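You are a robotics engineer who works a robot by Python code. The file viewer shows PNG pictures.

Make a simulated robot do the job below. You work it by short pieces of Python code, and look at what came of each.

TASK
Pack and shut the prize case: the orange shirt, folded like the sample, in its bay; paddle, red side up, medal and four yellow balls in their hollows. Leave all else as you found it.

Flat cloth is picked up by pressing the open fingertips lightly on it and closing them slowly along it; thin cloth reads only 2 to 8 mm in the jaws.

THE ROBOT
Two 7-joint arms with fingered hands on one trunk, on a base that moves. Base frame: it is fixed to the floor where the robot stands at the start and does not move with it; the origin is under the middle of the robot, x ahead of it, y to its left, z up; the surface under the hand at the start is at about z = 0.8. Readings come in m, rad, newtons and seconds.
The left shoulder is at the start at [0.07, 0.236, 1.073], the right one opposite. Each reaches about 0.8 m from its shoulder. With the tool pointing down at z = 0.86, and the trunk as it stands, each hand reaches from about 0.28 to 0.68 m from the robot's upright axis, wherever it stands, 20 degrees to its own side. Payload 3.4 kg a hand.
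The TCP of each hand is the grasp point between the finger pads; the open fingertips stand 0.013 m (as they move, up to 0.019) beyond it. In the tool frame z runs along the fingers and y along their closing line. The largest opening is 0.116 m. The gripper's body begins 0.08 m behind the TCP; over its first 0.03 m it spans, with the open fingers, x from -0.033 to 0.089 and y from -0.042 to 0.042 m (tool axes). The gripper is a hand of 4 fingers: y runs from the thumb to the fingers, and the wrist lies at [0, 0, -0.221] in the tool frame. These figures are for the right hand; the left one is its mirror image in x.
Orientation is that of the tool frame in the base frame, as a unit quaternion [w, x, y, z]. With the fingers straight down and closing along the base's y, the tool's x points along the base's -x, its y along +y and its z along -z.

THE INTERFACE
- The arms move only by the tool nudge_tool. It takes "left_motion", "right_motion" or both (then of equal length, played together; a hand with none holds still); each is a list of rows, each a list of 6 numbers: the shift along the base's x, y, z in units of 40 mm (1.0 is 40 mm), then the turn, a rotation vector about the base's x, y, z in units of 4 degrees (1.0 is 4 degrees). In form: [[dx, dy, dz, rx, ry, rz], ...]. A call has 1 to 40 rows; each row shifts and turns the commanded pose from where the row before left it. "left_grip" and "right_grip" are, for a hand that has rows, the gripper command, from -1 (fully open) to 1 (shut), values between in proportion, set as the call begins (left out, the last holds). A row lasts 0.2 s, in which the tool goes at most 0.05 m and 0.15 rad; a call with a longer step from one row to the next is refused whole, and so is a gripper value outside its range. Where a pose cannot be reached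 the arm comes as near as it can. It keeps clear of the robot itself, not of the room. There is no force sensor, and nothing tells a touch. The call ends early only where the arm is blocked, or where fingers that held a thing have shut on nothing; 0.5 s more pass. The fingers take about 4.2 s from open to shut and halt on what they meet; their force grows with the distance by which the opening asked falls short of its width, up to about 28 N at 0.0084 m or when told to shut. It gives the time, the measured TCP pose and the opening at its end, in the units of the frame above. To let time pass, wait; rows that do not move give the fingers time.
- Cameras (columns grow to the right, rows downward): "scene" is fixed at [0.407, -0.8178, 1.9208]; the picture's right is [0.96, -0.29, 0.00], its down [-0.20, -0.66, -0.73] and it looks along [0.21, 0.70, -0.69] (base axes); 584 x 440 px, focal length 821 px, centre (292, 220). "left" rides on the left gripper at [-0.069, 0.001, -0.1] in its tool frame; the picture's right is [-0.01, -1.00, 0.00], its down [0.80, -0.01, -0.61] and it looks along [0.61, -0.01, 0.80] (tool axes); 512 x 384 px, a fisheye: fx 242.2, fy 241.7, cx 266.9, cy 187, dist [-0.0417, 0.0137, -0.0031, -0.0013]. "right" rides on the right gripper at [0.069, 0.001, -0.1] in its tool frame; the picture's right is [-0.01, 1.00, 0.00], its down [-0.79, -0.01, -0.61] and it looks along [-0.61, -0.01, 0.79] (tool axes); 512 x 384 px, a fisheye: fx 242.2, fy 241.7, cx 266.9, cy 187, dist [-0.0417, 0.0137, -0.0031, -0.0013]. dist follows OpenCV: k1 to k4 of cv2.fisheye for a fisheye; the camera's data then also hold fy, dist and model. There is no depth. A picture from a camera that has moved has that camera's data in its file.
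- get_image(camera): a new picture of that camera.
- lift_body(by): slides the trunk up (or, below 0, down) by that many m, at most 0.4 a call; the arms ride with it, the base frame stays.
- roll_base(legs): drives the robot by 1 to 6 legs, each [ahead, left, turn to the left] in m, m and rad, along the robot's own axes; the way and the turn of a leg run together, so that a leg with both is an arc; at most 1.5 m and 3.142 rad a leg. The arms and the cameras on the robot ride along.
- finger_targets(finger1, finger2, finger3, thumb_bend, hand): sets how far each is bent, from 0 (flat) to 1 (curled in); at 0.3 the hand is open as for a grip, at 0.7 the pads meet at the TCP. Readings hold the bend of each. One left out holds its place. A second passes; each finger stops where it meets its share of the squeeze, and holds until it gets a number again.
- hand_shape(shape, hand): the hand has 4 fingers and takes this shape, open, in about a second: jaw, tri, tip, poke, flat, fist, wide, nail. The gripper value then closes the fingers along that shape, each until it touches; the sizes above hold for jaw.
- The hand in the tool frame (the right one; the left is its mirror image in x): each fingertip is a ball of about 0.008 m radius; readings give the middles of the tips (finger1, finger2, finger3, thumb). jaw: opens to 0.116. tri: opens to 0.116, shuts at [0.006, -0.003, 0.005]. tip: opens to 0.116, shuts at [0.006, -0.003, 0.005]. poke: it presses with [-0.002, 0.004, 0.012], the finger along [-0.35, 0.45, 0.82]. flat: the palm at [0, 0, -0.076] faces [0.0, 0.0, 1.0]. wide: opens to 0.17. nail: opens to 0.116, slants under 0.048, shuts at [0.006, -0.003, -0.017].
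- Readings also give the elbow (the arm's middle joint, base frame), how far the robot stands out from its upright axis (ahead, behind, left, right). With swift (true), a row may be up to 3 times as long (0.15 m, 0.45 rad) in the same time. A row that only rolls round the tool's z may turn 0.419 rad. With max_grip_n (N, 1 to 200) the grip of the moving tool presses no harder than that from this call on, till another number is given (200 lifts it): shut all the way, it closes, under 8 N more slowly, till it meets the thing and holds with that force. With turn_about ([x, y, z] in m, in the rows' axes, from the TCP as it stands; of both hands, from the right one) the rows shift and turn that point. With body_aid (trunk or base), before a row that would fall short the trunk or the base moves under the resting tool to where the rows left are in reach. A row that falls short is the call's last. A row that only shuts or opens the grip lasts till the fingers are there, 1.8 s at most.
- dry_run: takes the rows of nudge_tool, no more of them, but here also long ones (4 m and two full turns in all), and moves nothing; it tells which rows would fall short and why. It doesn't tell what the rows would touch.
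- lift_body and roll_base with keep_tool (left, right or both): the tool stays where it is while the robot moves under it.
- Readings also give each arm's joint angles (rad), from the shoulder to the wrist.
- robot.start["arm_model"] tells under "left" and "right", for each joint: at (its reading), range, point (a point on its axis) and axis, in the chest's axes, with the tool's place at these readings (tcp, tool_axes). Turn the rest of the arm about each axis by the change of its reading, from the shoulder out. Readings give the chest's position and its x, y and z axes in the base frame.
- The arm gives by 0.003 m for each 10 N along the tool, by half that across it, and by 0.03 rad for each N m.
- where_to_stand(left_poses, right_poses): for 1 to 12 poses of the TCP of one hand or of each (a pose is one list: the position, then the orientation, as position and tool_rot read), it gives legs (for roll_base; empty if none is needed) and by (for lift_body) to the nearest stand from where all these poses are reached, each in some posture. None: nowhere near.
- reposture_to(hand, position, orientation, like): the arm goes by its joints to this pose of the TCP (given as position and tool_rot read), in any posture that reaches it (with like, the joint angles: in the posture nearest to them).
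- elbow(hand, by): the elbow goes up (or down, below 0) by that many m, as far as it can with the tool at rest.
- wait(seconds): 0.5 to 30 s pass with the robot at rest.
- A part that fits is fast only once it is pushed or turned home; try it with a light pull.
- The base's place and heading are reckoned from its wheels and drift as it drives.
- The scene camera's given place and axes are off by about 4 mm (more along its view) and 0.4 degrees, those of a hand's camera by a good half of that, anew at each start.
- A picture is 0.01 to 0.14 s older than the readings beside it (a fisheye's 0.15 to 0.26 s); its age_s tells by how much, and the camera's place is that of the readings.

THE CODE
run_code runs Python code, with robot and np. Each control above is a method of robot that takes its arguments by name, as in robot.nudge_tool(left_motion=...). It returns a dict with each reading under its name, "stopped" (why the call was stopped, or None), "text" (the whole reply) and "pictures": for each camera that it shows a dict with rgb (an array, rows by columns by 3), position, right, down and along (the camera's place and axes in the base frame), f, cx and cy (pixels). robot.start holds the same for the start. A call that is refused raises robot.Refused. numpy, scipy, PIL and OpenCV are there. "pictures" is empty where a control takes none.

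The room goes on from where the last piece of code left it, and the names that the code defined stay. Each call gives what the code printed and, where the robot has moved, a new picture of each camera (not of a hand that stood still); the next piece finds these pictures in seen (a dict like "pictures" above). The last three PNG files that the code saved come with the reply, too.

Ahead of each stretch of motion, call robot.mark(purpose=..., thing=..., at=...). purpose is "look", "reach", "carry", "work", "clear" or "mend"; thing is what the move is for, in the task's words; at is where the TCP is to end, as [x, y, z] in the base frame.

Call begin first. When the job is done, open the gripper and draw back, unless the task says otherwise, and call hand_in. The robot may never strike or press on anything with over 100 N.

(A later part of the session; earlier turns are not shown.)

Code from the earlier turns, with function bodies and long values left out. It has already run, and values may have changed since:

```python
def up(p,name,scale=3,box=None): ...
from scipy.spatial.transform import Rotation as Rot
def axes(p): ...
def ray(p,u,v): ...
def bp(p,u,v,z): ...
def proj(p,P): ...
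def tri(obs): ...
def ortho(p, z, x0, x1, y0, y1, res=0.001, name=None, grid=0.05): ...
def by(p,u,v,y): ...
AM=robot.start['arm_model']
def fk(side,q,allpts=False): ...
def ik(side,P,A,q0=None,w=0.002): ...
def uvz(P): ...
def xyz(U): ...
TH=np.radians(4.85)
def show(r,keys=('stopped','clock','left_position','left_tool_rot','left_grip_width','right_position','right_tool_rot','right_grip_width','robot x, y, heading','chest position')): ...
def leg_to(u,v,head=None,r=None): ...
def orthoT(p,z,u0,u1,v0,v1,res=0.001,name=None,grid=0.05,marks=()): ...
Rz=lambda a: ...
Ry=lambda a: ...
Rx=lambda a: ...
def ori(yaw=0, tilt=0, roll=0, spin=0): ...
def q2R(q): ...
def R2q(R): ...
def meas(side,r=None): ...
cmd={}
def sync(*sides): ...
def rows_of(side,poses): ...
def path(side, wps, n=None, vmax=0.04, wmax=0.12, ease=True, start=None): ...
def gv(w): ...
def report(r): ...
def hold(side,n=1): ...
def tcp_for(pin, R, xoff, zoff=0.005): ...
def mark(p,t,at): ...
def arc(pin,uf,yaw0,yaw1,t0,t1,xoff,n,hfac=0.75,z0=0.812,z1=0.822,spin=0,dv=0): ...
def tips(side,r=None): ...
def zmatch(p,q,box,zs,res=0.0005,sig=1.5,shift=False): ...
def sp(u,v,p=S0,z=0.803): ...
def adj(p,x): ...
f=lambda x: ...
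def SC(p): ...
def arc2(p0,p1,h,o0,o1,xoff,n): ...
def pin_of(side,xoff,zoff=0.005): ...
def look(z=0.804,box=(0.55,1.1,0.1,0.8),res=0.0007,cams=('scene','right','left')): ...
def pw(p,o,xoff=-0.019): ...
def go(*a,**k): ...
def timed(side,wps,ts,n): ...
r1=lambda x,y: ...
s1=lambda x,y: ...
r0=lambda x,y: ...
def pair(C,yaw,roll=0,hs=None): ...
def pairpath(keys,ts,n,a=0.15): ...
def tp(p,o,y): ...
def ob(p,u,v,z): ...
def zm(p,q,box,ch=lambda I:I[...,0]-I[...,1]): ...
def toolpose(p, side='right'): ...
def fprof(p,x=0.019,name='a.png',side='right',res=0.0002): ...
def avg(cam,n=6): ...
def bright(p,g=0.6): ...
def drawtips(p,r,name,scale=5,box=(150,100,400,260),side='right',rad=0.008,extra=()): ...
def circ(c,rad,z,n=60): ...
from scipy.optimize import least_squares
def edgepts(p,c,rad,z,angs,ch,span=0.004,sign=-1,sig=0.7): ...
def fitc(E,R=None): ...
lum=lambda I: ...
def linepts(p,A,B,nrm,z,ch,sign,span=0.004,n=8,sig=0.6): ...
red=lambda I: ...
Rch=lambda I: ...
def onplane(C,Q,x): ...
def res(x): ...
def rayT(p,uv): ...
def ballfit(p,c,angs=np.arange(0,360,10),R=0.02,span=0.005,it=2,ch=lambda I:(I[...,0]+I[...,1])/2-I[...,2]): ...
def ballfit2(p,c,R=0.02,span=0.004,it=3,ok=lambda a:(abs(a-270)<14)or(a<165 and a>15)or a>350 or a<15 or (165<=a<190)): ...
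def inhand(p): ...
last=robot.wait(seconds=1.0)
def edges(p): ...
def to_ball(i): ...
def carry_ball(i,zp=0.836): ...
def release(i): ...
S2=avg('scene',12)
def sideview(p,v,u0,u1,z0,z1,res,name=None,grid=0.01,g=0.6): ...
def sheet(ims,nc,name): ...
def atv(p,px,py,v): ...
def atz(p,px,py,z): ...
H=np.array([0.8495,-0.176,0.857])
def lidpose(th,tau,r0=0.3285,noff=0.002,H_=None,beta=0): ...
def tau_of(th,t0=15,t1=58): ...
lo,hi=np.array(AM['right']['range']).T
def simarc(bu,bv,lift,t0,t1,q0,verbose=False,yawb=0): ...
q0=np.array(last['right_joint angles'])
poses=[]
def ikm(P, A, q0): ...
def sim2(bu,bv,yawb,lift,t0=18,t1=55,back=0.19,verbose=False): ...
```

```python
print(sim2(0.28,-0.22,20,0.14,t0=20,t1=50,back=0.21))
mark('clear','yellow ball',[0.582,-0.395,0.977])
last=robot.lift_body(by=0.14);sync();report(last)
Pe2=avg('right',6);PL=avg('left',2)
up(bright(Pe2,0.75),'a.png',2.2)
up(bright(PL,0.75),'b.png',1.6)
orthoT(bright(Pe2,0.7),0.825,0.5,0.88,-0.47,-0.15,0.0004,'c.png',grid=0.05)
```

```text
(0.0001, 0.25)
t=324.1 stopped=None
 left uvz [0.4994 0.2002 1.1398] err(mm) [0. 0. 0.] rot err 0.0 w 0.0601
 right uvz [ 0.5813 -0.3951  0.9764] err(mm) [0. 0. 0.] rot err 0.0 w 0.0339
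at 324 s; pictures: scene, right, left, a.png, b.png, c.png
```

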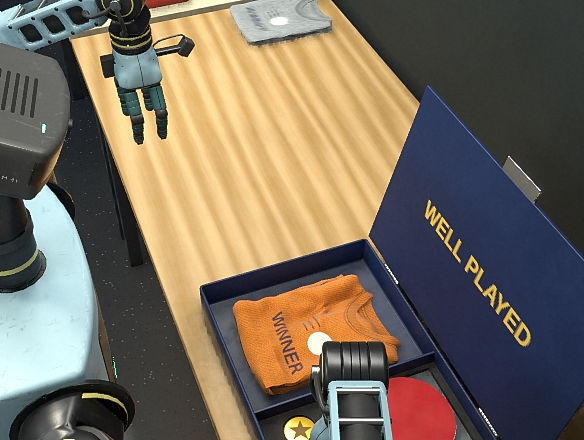

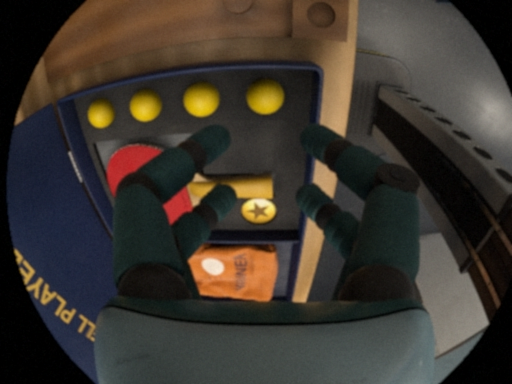

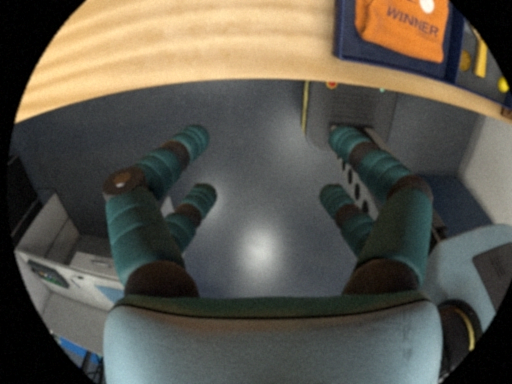

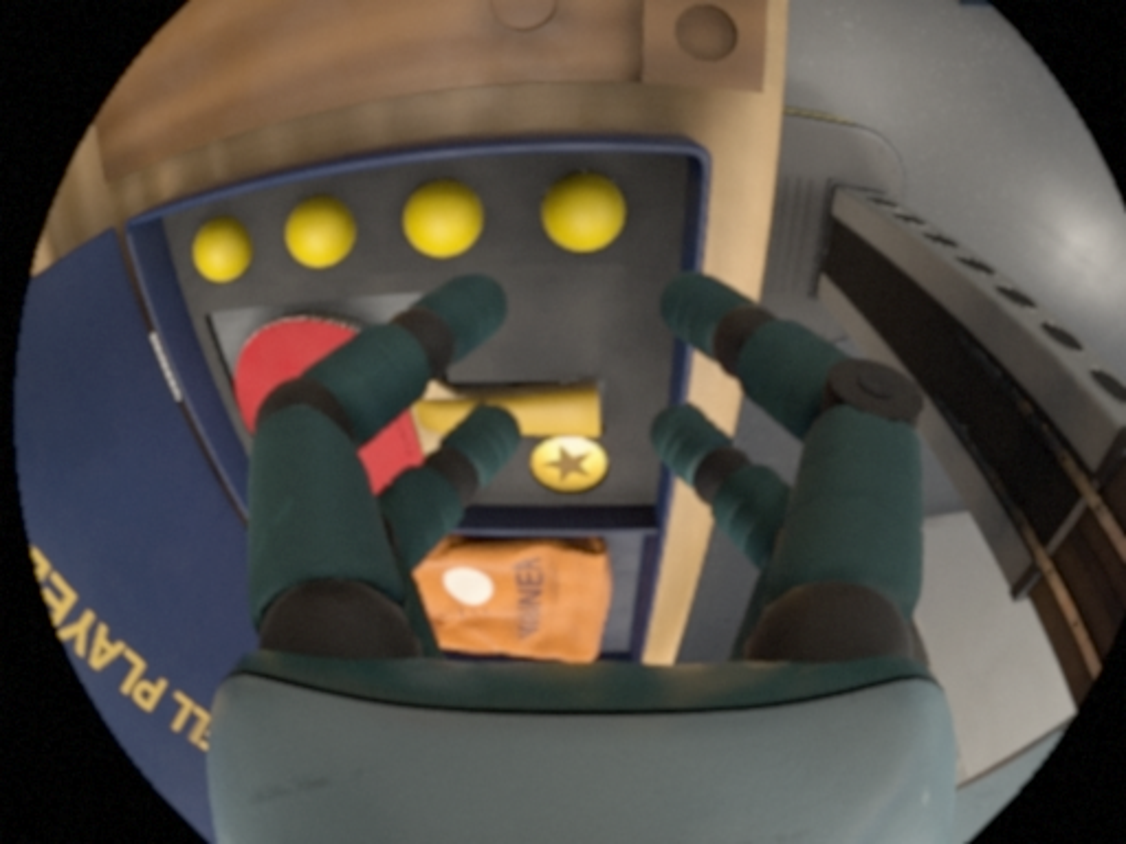

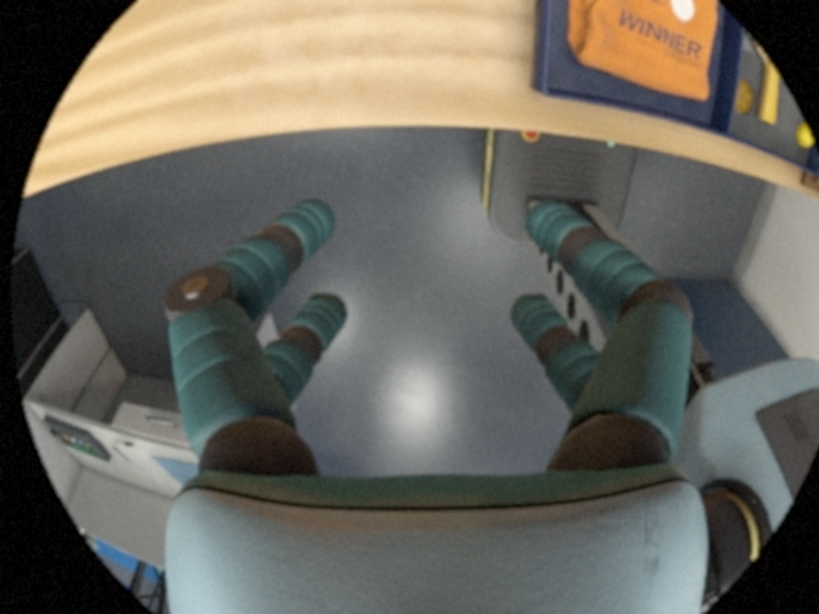

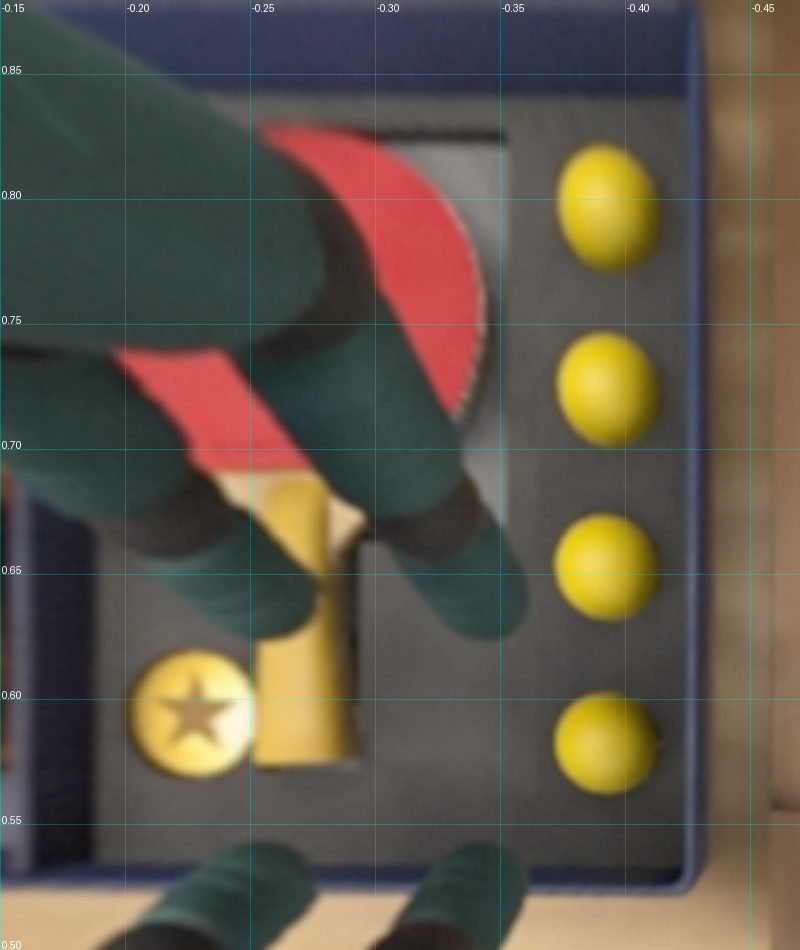

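```python
lg=leg_to(0.28,-0.22,head=TH+np.radians(20));print(lg)
mark('reach','lid of the prize case',[0.95,-0.176,1.215])
last=robot.roll_base(legs=[lg]);sync();report(last)
print(last['robot x, y, heading'],last['stands out'],last['right_joint angles'])
TAU0=20
def forkpose(th,tau,r,n_,H_=None):
    # pose whose fingertip mid-point lies at lid coordinates (r,n_)
    H_=H if H_ is None else H_
    t=np.radians(th);er=np.array([-np.cos(t),0,np.sin(t)]);n=np.array([np.sin(t),0,np.cos(t)])
    R=ori(0,tau,0,90)
    return H_+r*er+n_*n-R@np.array([0,0,0.004]),R
hov=forkpose(106,TAU0,0.372,0.0)
print(hov[0])
P0,Rc=cmd['right']
pp=path('right',[([0.76,-0.235,1.12],ori(0,8,0,100)),([0.875,-0.19,1.222],ori(0,17,0,92)),hov],n=15)
d=go(R=pp,dry=True)
```

```text
[0.055852504495749244, -0.02741123831444507, 0.34971431912059087]
t=325.8 stopped=None
 left uvz [0.408  0.2526 1.1402] err(mm) [0. 0. 0.] rot err 0.0 w 0.0601
 right uvz [ 0.6866 -0.28    0.9775] err(mm) [0. 0. 0.] rot err 0.0 w 0.0339
[0.3006, -0.1919, 0.426] [0.42, 0.26, 0.57, 0.53] [1.948, 1.059, -2.021, 2.299, -1.51, 1.36, 1.192]
[ 0.9507 -0.176   1.2183]
every row is in reach
right fingertips at the last pose, as now bent (base frame): [[0.943, -0.116, 1.205], [0.939, -0.078, 1.206], [0.987, -0.074, 1.222], [0.99, -0.112, 1.222]]
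at 326 s; pictures: scene, right, left
```

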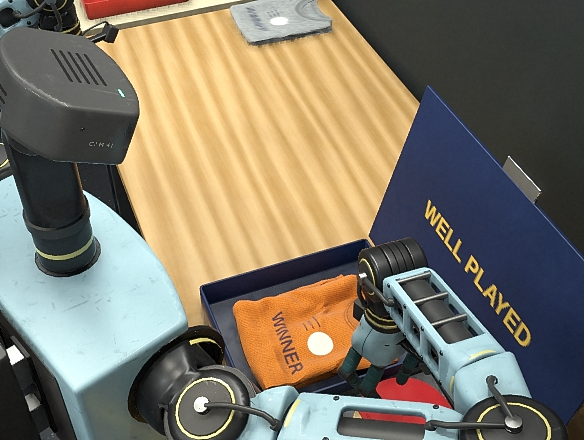

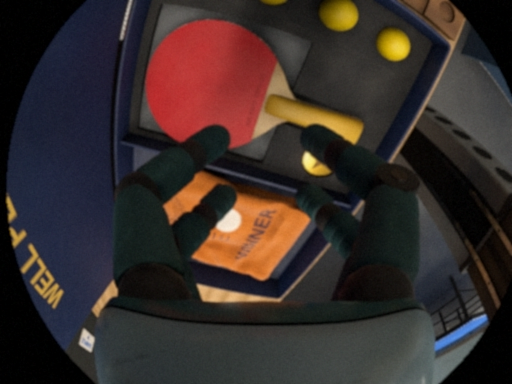

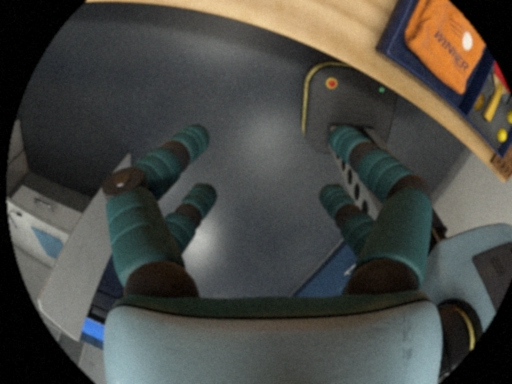

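```python
Pf2=avg('right',8)
orthoT(bright(Pf2,0.6),0.821,0.52,0.88,-0.42,-0.15,0.0003,'a.png',grid=0.02,marks=[(0.665,-0.352),(0.833,-0.352),(0.833,-0.1935),(0.665,-0.1935),(0.5935,-0.2225)])
orthoT(bright(Pf2,0.6),0.857,0.80,0.90,-0.40,-0.26,0.0002,'b.png',grid=0.01)
```

```text
at 326 s; pictures: a.png, b.png
```

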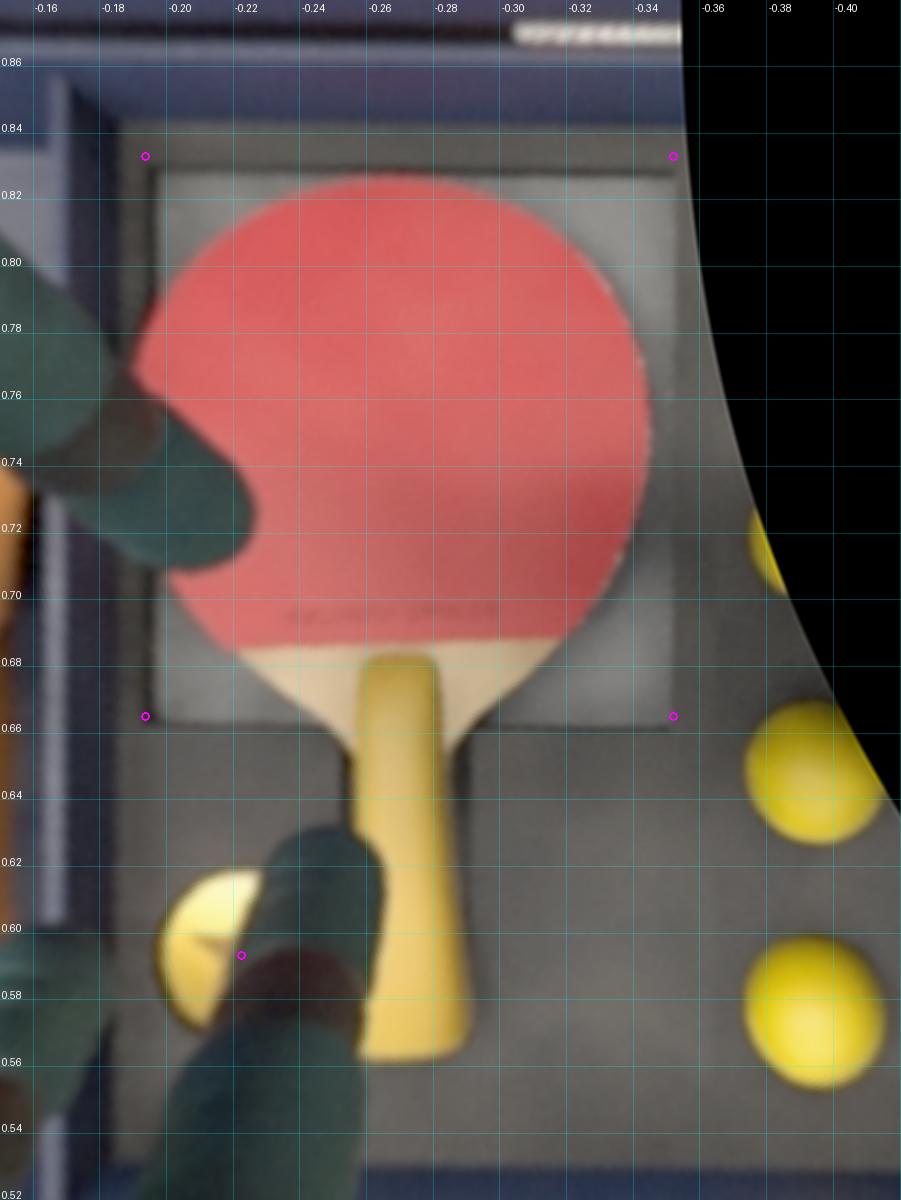

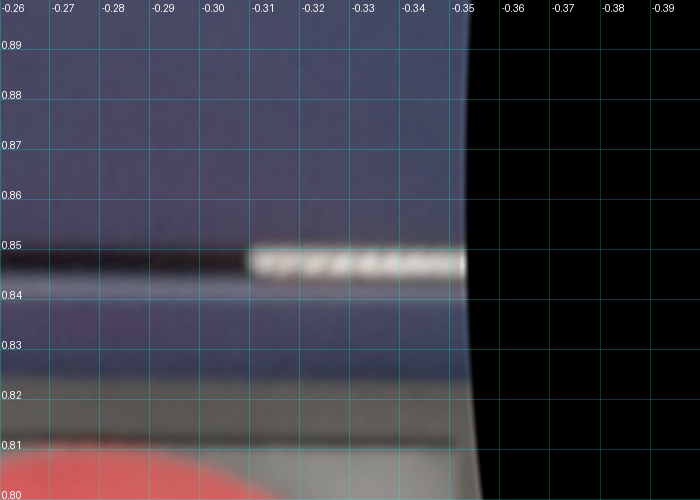

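```python
H=np.array([0.8483,-0.176,0.857])
hov=forkpose(106,TAU0,0.374,0.0)
pp=path('right',[([0.76,-0.235,1.12],ori(0,8,0,100)),([0.875,-0.19,1.222],ori(0,17,0,92)),hov],n=16)
mark('reach','lid of the prize case',hov[0])
r=go(R=pp,rw=0.042,max_grip_n=200)
print(r['right_joint angles'],r['right_elbow'],r['chest position'])
Pg2=avg('right',8)
def lidpts(th,rs,n_,vs,H_=None):
    H_=H if H_ is None else H_
    t=np.radians(th);er=np.array([-np.cos(t),0,np.sin(t)]);n=np.array([np.sin(t),0,np.cos(t)])
    return np.array([H_*[1,0,1]+r_*er+n_*n+[0,v_,0] for r_,v_ in zip(rs,vs)])
def tabout(th,n_): 
    rs=np.r_[np.full(20,0.3205),np.linspace(0.3205,0.341,5),np.full(10,0.341),np.linspace(0.341,0.3205,5),np.full(20,0.3205)]
    vs=np.r_[np.linspace(-0.40,-0.216,20),np.full(5,-0.216),np.linspace(-0.216,-0.136,10),np.full(5,-0.136),np.linspace(-0.136,0.08,20)]
    return lidpts(th,rs,n_,vs)
drawtips(Pg2,last,'a.png',box=(120,0,420,300),scale=3,extra=[tabout(106,-0.002),tabout(106,0.0035)])
sideview(Pg2,-0.216,0.88,1.0,1.13,1.24,0.00015,'b.png')
```

```text
t=330.3 stopped=None
 left uvz [0.4092 0.2531 1.1397] err(mm) [ 1.1  0.5 -0.5] rot err 0.1 w 0.0601
 right uvz [ 0.9511 -0.1762  1.2196] err(mm) [ 1.1 -0.2 -0.7] rot err 0.2 w 0.0418
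[2.082, 0.316, -1.799, 0.878, -1.426, 1.607, 0.862] [0.704, -0.332, 1.339] [0.3038, -0.1897, 1.2136]
at 330 s; pictures: scene, right, a.png, b.png
```

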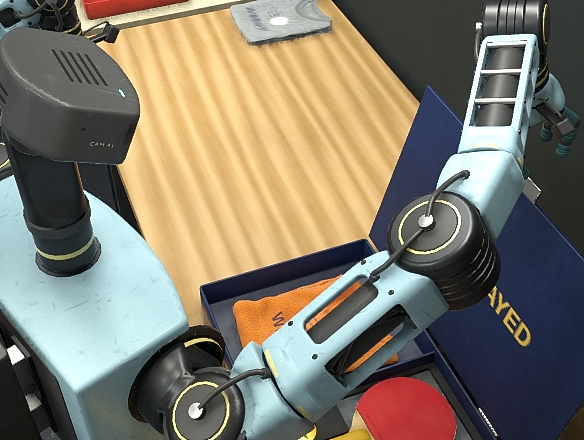

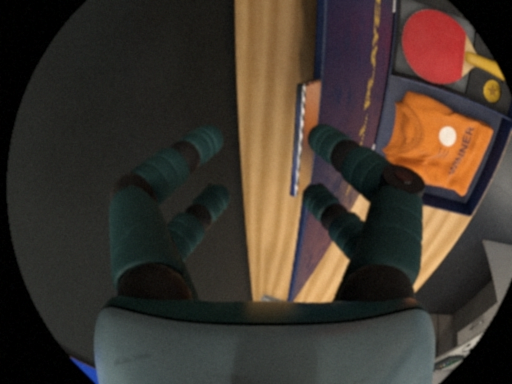

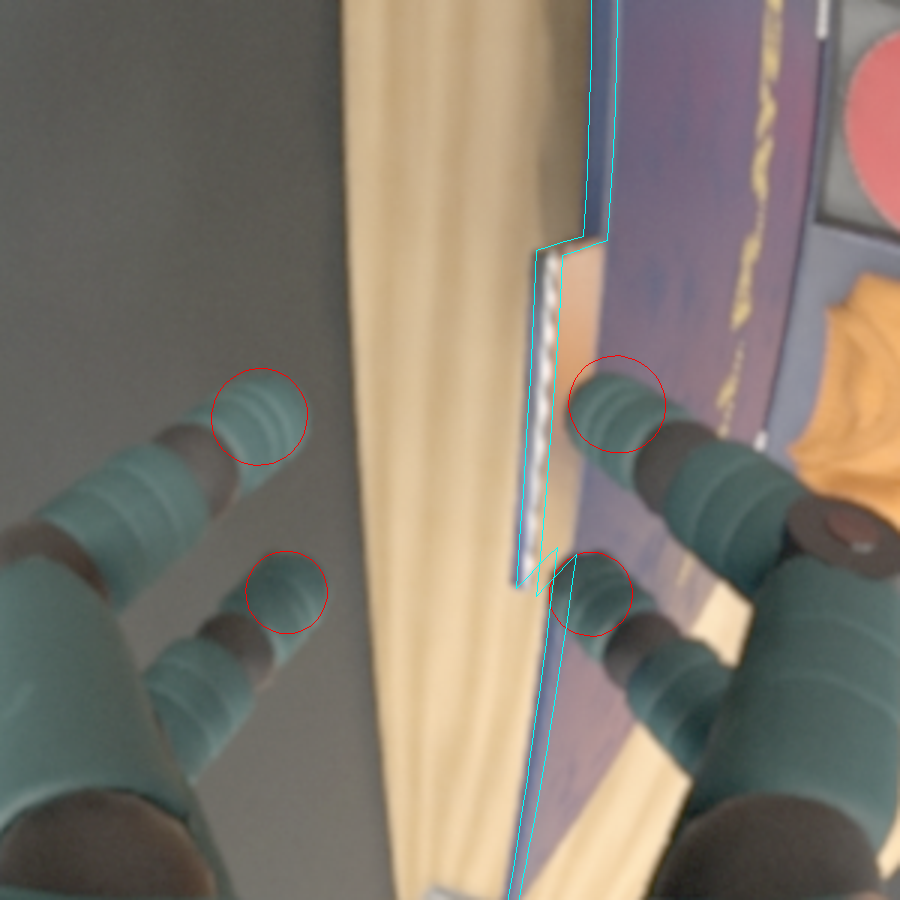

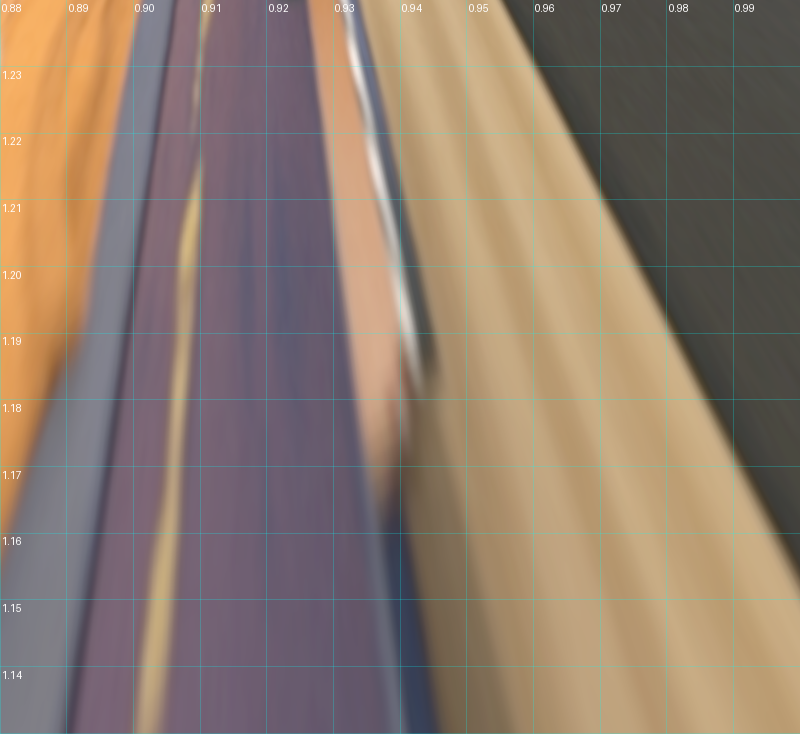

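```python
g0=forkpose(106,TAU0,0.3155,0.0)
print(g0[0])
mark('reach','lid of the prize case',g0[0])
r=go(R=path('right',[forkpose(106,TAU0,0.34,0.0008),g0],n=7),rw=0.018)
print(r['right_fingertips'],r['right_joint angles'])
Ph2=avg('right',8)
drawtips(Ph2,last,'a.png',box=(120,0,420,300),scale=3,extra=[tabout(106,-0.002),tabout(106,0.0035)])
def lidc(P,H_=None):
    H_=H if H_ is None else H_
    d=np.asarray(P)[...,[0,2]]-H_[[0,2]];return np.round(np.hypot(d[...,0],d[...,1]),4),np.round(np.degrees(np.arctan2(d[...,1],-d[...,0])),2)
def tipsT(r):
    P,R=meas('right',r);return P+np.array(r['right_fingertips'])@R.T
print(np.round(tipsT(r),4),lidc(tipsT(r)))
for bk in (0.19,0.2,0.21,0.22): print(bk,lidc(tipsT(r)-[bk,0,0]))
```

```text
[ 0.9339 -0.176   1.164 ]
t=333.0 stopped=None
 left uvz [0.4092 0.2532 1.1397] err(mm) [ 1.2  0.6 -0.5] rot err 0.1 w 0.0601
 right uvz [ 0.9349 -0.1761  1.1636] err(mm) [ 1.  -0.1 -0.4] rot err 0.2 w 0.0167
[[0.0194, 0.017, 0.005], [-0.0195, 0.0175, 0.0049], [-0.0194, -0.0172, 0.0042], [0.0191, -0.0173, 0.0057]] [2.054, 0.438, -1.859, 1.166, -1.44, 1.496, 1.023]
[[ 0.9206 -0.1955  1.1531]
 [ 0.92   -0.1566  1.153 ]
 [ 0.9524 -0.1566  1.1655]
 [ 0.9531 -0.1951  1.1641]] (array([0.3048, 0.3046, 0.3256, 0.3245]), array([103.73, 103.62, 108.65, 108.84]))
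0.19 (array([0.3187, 0.3188, 0.3202, 0.3187]), array([68.33, 68.22, 74.44, 74.5 ]))
0.2 (array([0.3225, 0.3226, 0.323 , 0.3216]), array([66.68, 66.57, 72.73, 72.78]))
0.21 (array([0.3266, 0.3267, 0.3262, 0.3247]), array([65.07, 64.96, 71.05, 71.1 ]))
0.22 (array([0.3309, 0.3311, 0.3295, 0.328 ]), array([63.5 , 63.39, 69.41, 69.44]))
at 333 s; pictures: scene, right, a.png
```

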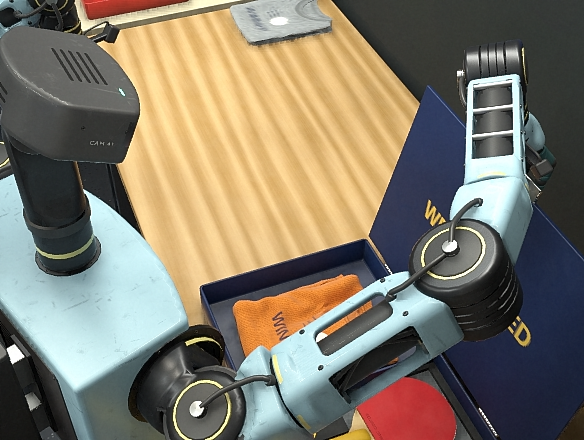

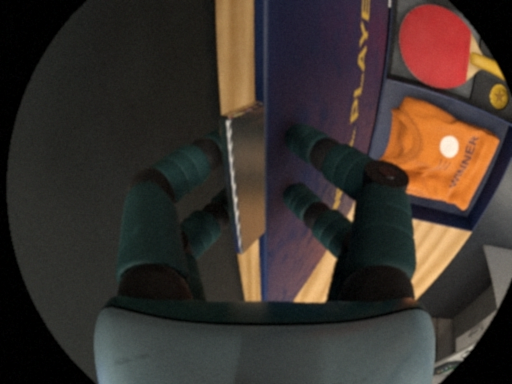

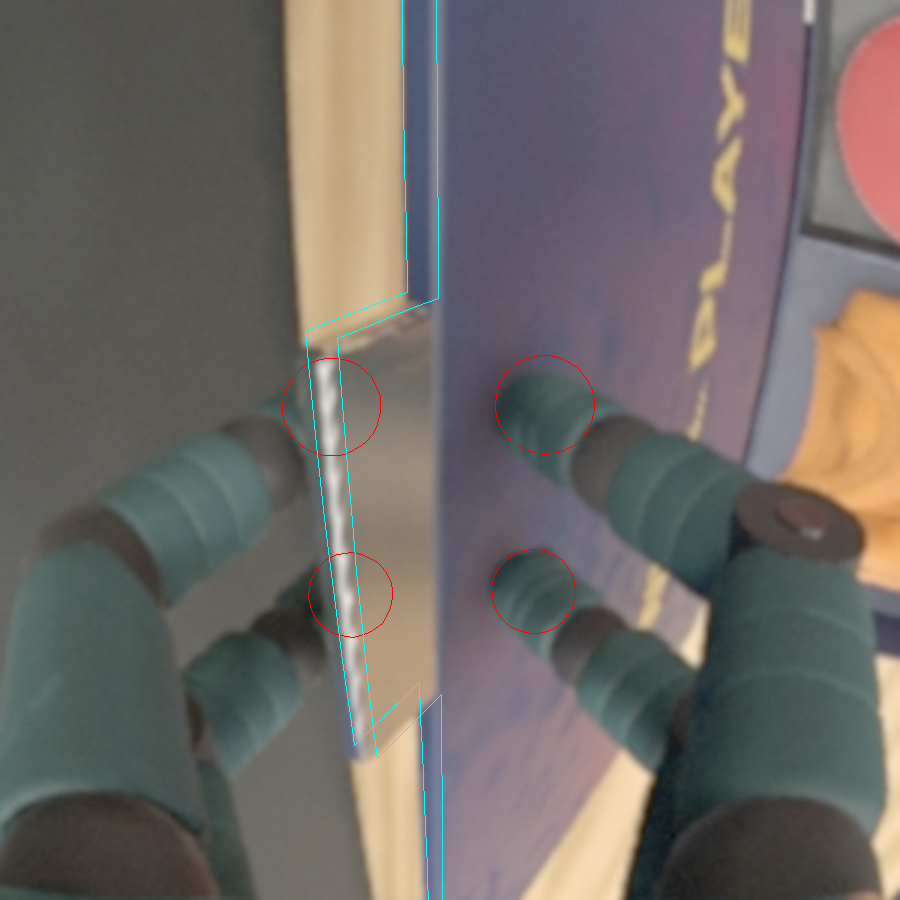

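```python
xb,yb,hb=last['robot x, y, heading'];B=uvz([xb,yb,0]);print(B)
lg=leg_to(B[0]-0.21,B[1],head=hb);print(lg)
mark('work','lid of the prize case',cmd['right'][0]-[0.21,0,0])
last=robot.roll_base(legs=[lg]);sync();report(last)
print(last['robot x, y, heading'],last['right_fingertips'])
print(np.round(tipsT(last),4),lidc(tipsT(last)))
Pi2=avg('right',8)
drawtips(Pi2,last,'a.png',box=(120,0,420,300),scale=3,extra=[tabout(67,-0.002),tabout(67,0.0035)])
```

```text
[ 0.2833 -0.2166  0.    ]
[-0.1978836481428625, 0.0702997994141646, 0.0]
t=335.4 stopped=None
 left uvz [0.1953 0.2517 1.1396] err(mm) [0. 0. 0.] rot err 0.0 w 0.0601
 right uvz [ 0.7221 -0.1755  1.1635] err(mm) [0. 0. 0.] rot err 0.0 w 0.0165
[0.0893, -0.2086, 0.434] [[0.019, 0.0178, 0.0058], [-0.0185, 0.0172, 0.0045], [-0.0194, -0.0172, 0.0042], [0.0191, -0.0173, 0.0057]]
[[ 0.7075 -0.1946  1.152 ]
 [ 0.7074 -0.1571  1.1534]
 [ 0.7396 -0.156   1.1654]
 [ 0.7405 -0.1945  1.164 ]] (array([0.3269, 0.3282, 0.327 , 0.3254]), array([64.48, 64.58, 70.59, 70.65]))
at 335 s; pictures: scene, right, left, a.png
```

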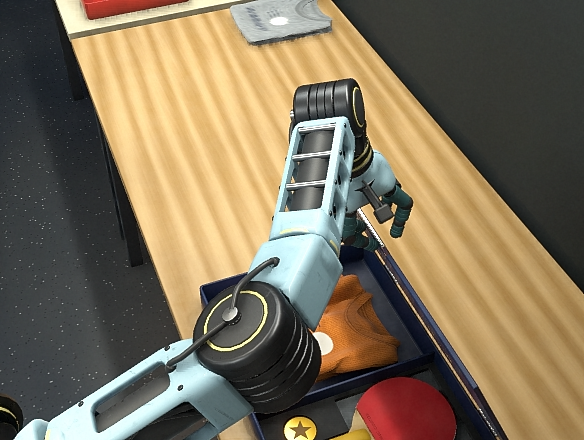

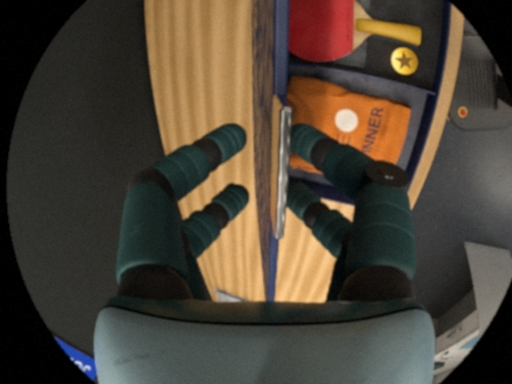

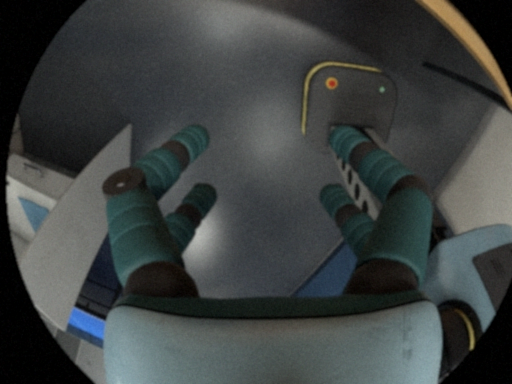

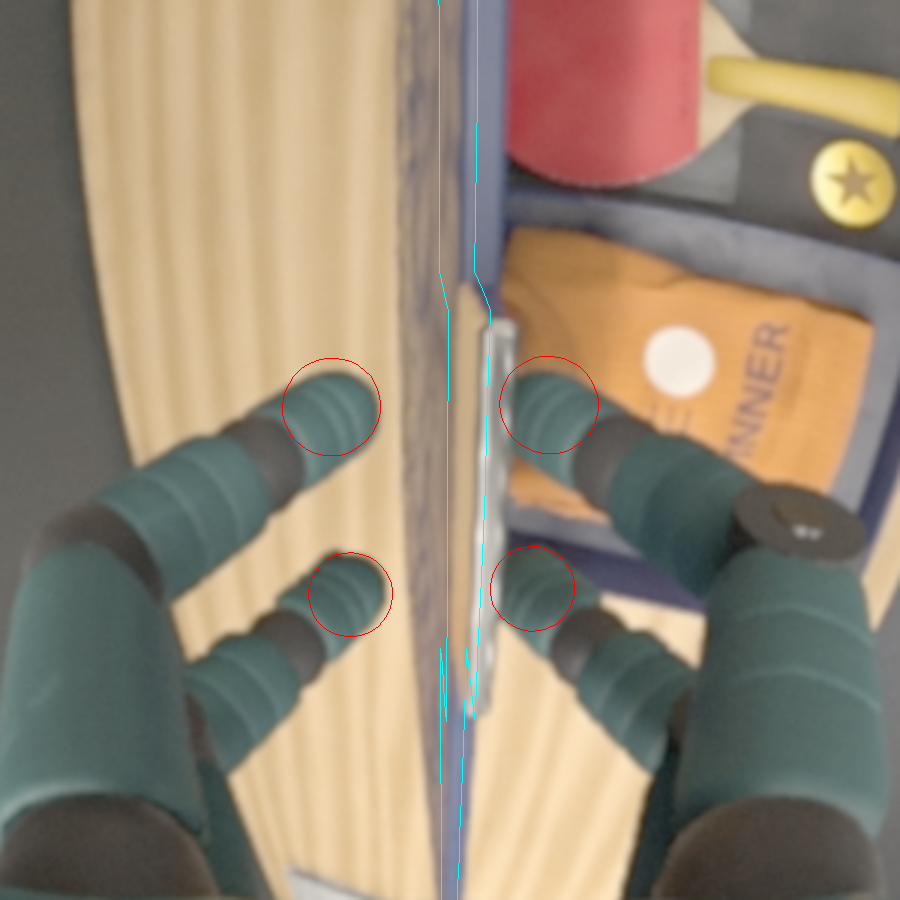

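```python
for q,nm in ((Pe2,'Pe2'),(Pg2,'Pg2'),(Ph2,'Ph2'),(Pi2,'Pi2')):
    E=edgepts(q,(0.593,-0.222),0.025,0.8205,np.arange(0,360,10),lambda I:I[...,1],span=0.008);print(nm,fitc(E),np.round(uvz(q['position']),3))
orthoT(bright(Pi2,0.6),0.855,0.48,0.72,-0.30,0.12,0.0004,'a.png',grid=0.02)
orthoT(bright(Pe2,0.6),0.855,0.48,0.72,-0.46,-0.04,0.0004,'b.png',grid=0.02)
Si2=avg('scene',4)
print(np.abs(Si2['rgb'][270:440,190:260].astype(float)-S2['rgb'][270:440,190:260]).mean())
drawtips(Pi2,last,'c.png',box=(220,80,340,260),scale=6,extra=[tabout(66.3,-0.002),tabout(66.3,0.0035)])
```

```text
Pe2 (array([ 0.5947, -0.2242,  0.0243]), 0.00033) [ 0.581 -0.464  1.077]
Pg2 (array([ 0.5967, -0.2235,  0.0249]), 0.00098) [ 0.917 -0.245  1.314]
Ph2 (array([ 0.5954, -0.2221,  0.0248]), 0.00228) [ 0.901 -0.245  1.258]
Pi2 (array([ 0.5975, -0.2229,  0.0251]), 0.00014) [ 0.688 -0.245  1.258]
48.55994397759104
at 335 s; pictures: a.png, b.png, c.png
```

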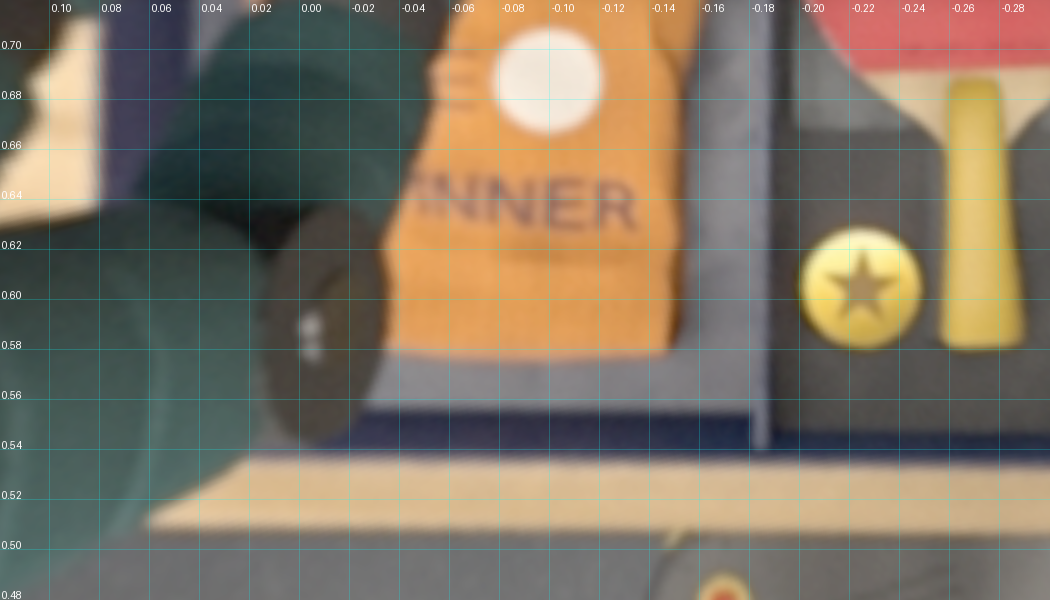

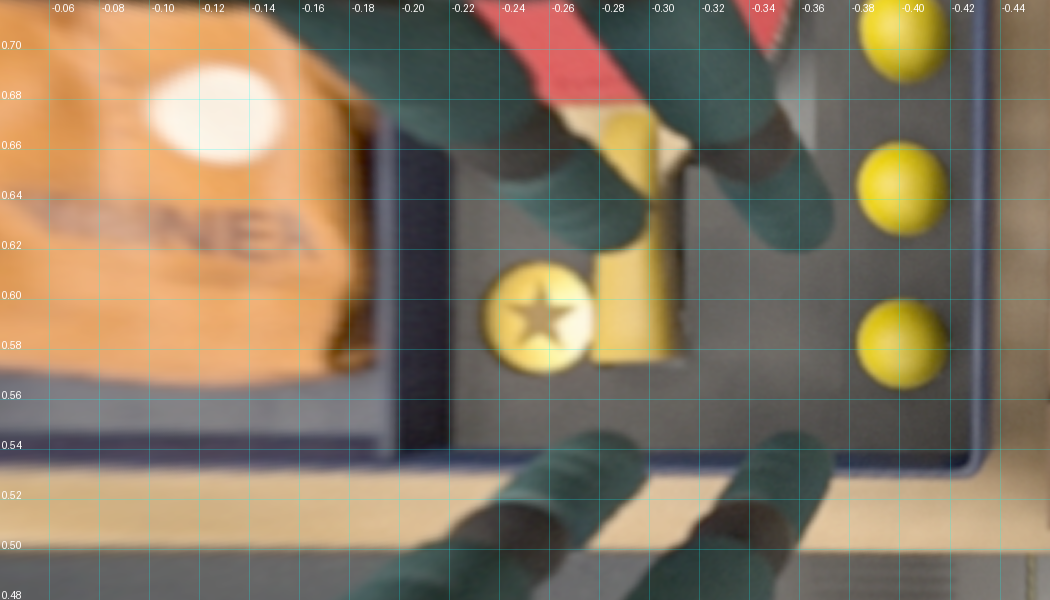

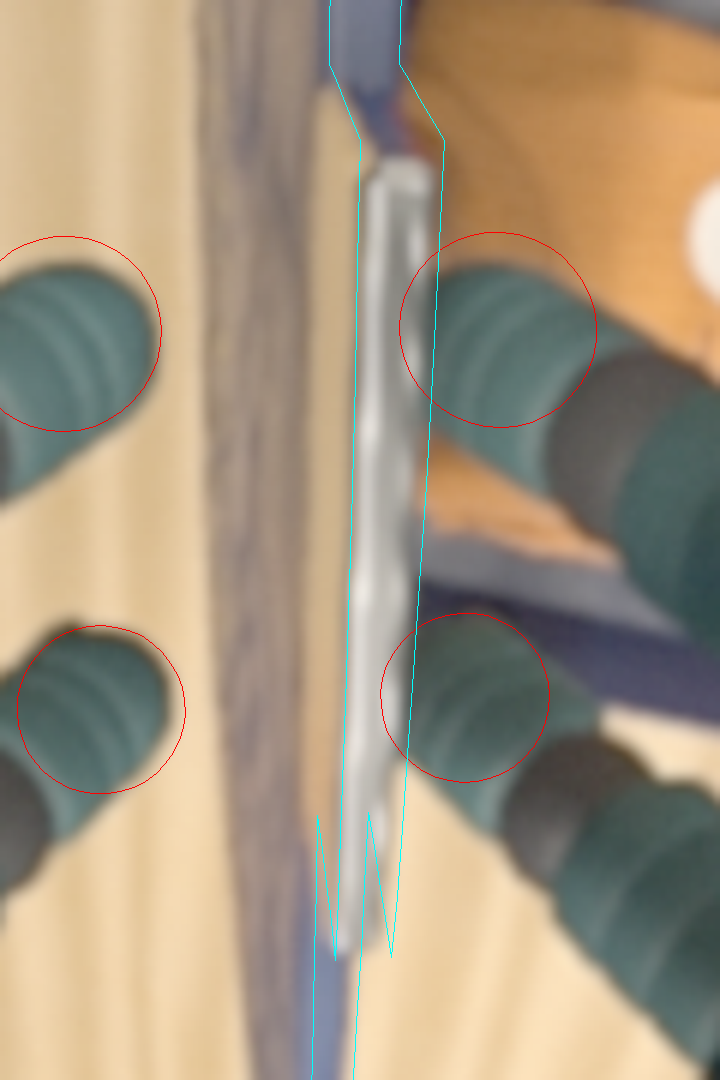

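```python
H=np.array([0.852,-0.176,0.857])
YF=0.0172
def innerpose(th,tau,r,n_=-0.010):
    t=np.radians(th);er=np.array([-np.cos(t),0,np.sin(t)]);n=np.array([np.sin(t),0,np.cos(t)])
    R=ori(0,tau,0,90)
    return H+r*er+n_*n-R@np.array([0,YF,0.005]),R
Tin=tipsT(last)[:2].mean(0);r_now,a_now=lidc(Tin);th_now=a_now+np.degrees(0.010/r_now);print(r_now,th_now)
print(innerpose(th_now,20,r_now)[0],cmd['right'][0])
tauf=lambda th:50+(20-50)*th/th_now
def ease(n,a=0.2):
    s_=np.arange(1,n+1)/n;v=1/(1-a)
    return np.where(s_<a,v*s_**2/(2*a),np.where(s_>1-a,1-v*(1-s_)**2/(2*a),v*(s_-a/2)))
arc1=[innerpose(th_now+(12-th_now)*s,tauf(th_now+(12-th_now)*s),r_now+(0.3295-r_now)*s) for s in ease(18)]
arc2=[innerpose(th,tauf(th),0.3345) for th in (8,4,0,-0.7)]
d=go(R=arc1+arc2,dry=True)
if 'every row is in reach' in d['text']:
    mark('work','lid of the prize case',arc2[-2][0])
    r=go(R=arc1)
    print(r['right_joint angles'],r['right_elbow'],r['chest position'],r['right_fingertips'])
    print(np.round(tipsT(last),4),lidc(tipsT(last)))
    Pj2=avg('right',8)
    drawtips(Pj2,last,'a.png',box=(120,0,420,300),scale=3,extra=[tabout(12,-0.002),tabout(12,0.0035),np.c_[np.full(30,0.531),np.linspace(-0.42,0.07,30),np.full(30,0.855)]])
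```

```text
0.3292 65.6904550277364
[ 0.7218 -0.176   1.1635] [ 0.7221 -0.1755  1.1635]
every row is in reach
right fingertips at the last pose, as now bent (base frame): [[0.532, -0.151, 0.842], [0.529, -0.113, 0.843], [0.551, -0.111, 0.869], [0.554, -0.149, 0.869]]
t=339.7 stopped=None
 left uvz [0.1948 0.2515 1.1397] err(mm) [-0.5 -0.2  0.1] rot err 0.1 w 0.0601
 right uvz [ 0.5355 -0.1764  0.9313] err(mm) [-0.9 -0.4 -0.1] rot err 0.1 w 0.0165
[1.84, 0.365, -2.246, 2.201, -2.346, 1.471, 2.379] [0.52, -0.359, 1.267] [0.0915, -0.2098, 1.214] [[0.0186, 0.0169, 0.0039], [-0.0181, 0.0159, 0.0053], [-0.0194, -0.0172, 0.0042], [0.0191, -0.0173, 0.0057]]
[[ 0.5262 -0.195   0.9166]
 [ 0.5279 -0.1583  0.9164]
 [ 0.5507 -0.157   0.9404]
 [ 0.5518 -0.1955  0.9394]] (array([0.3312, 0.3295, 0.3126, 0.3113]), array([10.37, 10.39, 15.48, 15.34]))
at 340 s; pictures: scene, right, a.png
```

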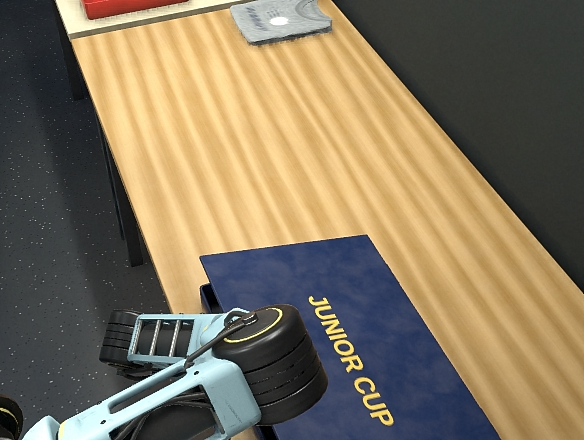

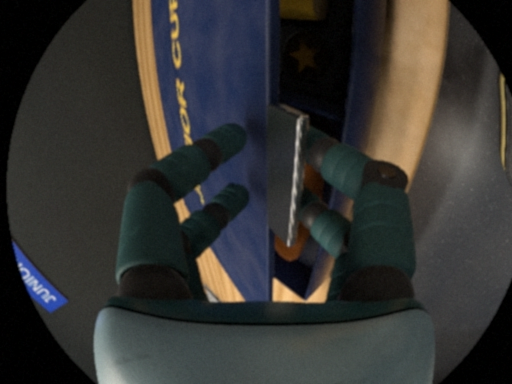

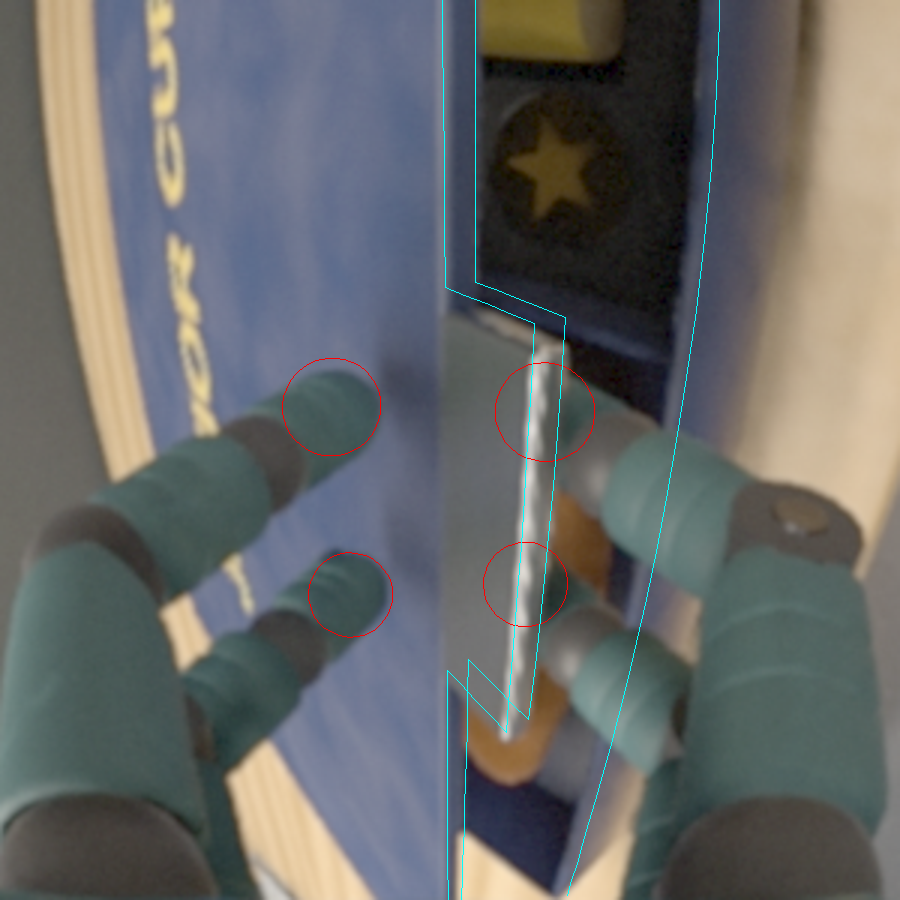

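```python
ths=[11.2,9.6,7.6,5.6,3.8,2.3,1.1,0.2,-0.5,-1.0]
arc2=[innerpose(th,tauf(max(th,0)),0.3295+0.0048*min(1,(12-th)/7.0)) for th in ths]
r=go(R=arc2)
print(r['right_fingertips']);print(np.round(tipsT(last),4))
Pk2=avg('right',8);Sk2=avg('scene',8)
drawtips(Pk2,last,'a.png',box=(120,0,420,300),scale=3,extra=[tabout(0,-0.002),tabout(0,0.0035)])
up(bright(Pk2,0.6),'b.png',2.2)
up(bright(Sk2,0.7),'c.png',4,(180,220,420,440))
```

```text
t=342.4 stopped=None
 left uvz [0.1942 0.2516 1.1397] err(mm) [-1.1 -0.1  0.1] rot err 0.1 w 0.0601
 right uvz [ 0.5234 -0.1765  0.8594] err(mm) [-1.8 -0.5  1.8] rot err 0.2 w 0.0183
[[0.0188, 0.0175, 0.0051], [-0.018, 0.0164, 0.0036], [-0.0192, -0.0187, 0.0049], [0.0188, -0.0185, 0.0047]]
[[ 0.5161 -0.1953  0.8427]
 [ 0.5156 -0.1585  0.8445]
 [ 0.5391 -0.1573  0.8706]
 [ 0.5388 -0.1953  0.8706]]
at 342 s; pictures: scene, right, a.png, b.png, c.png
```

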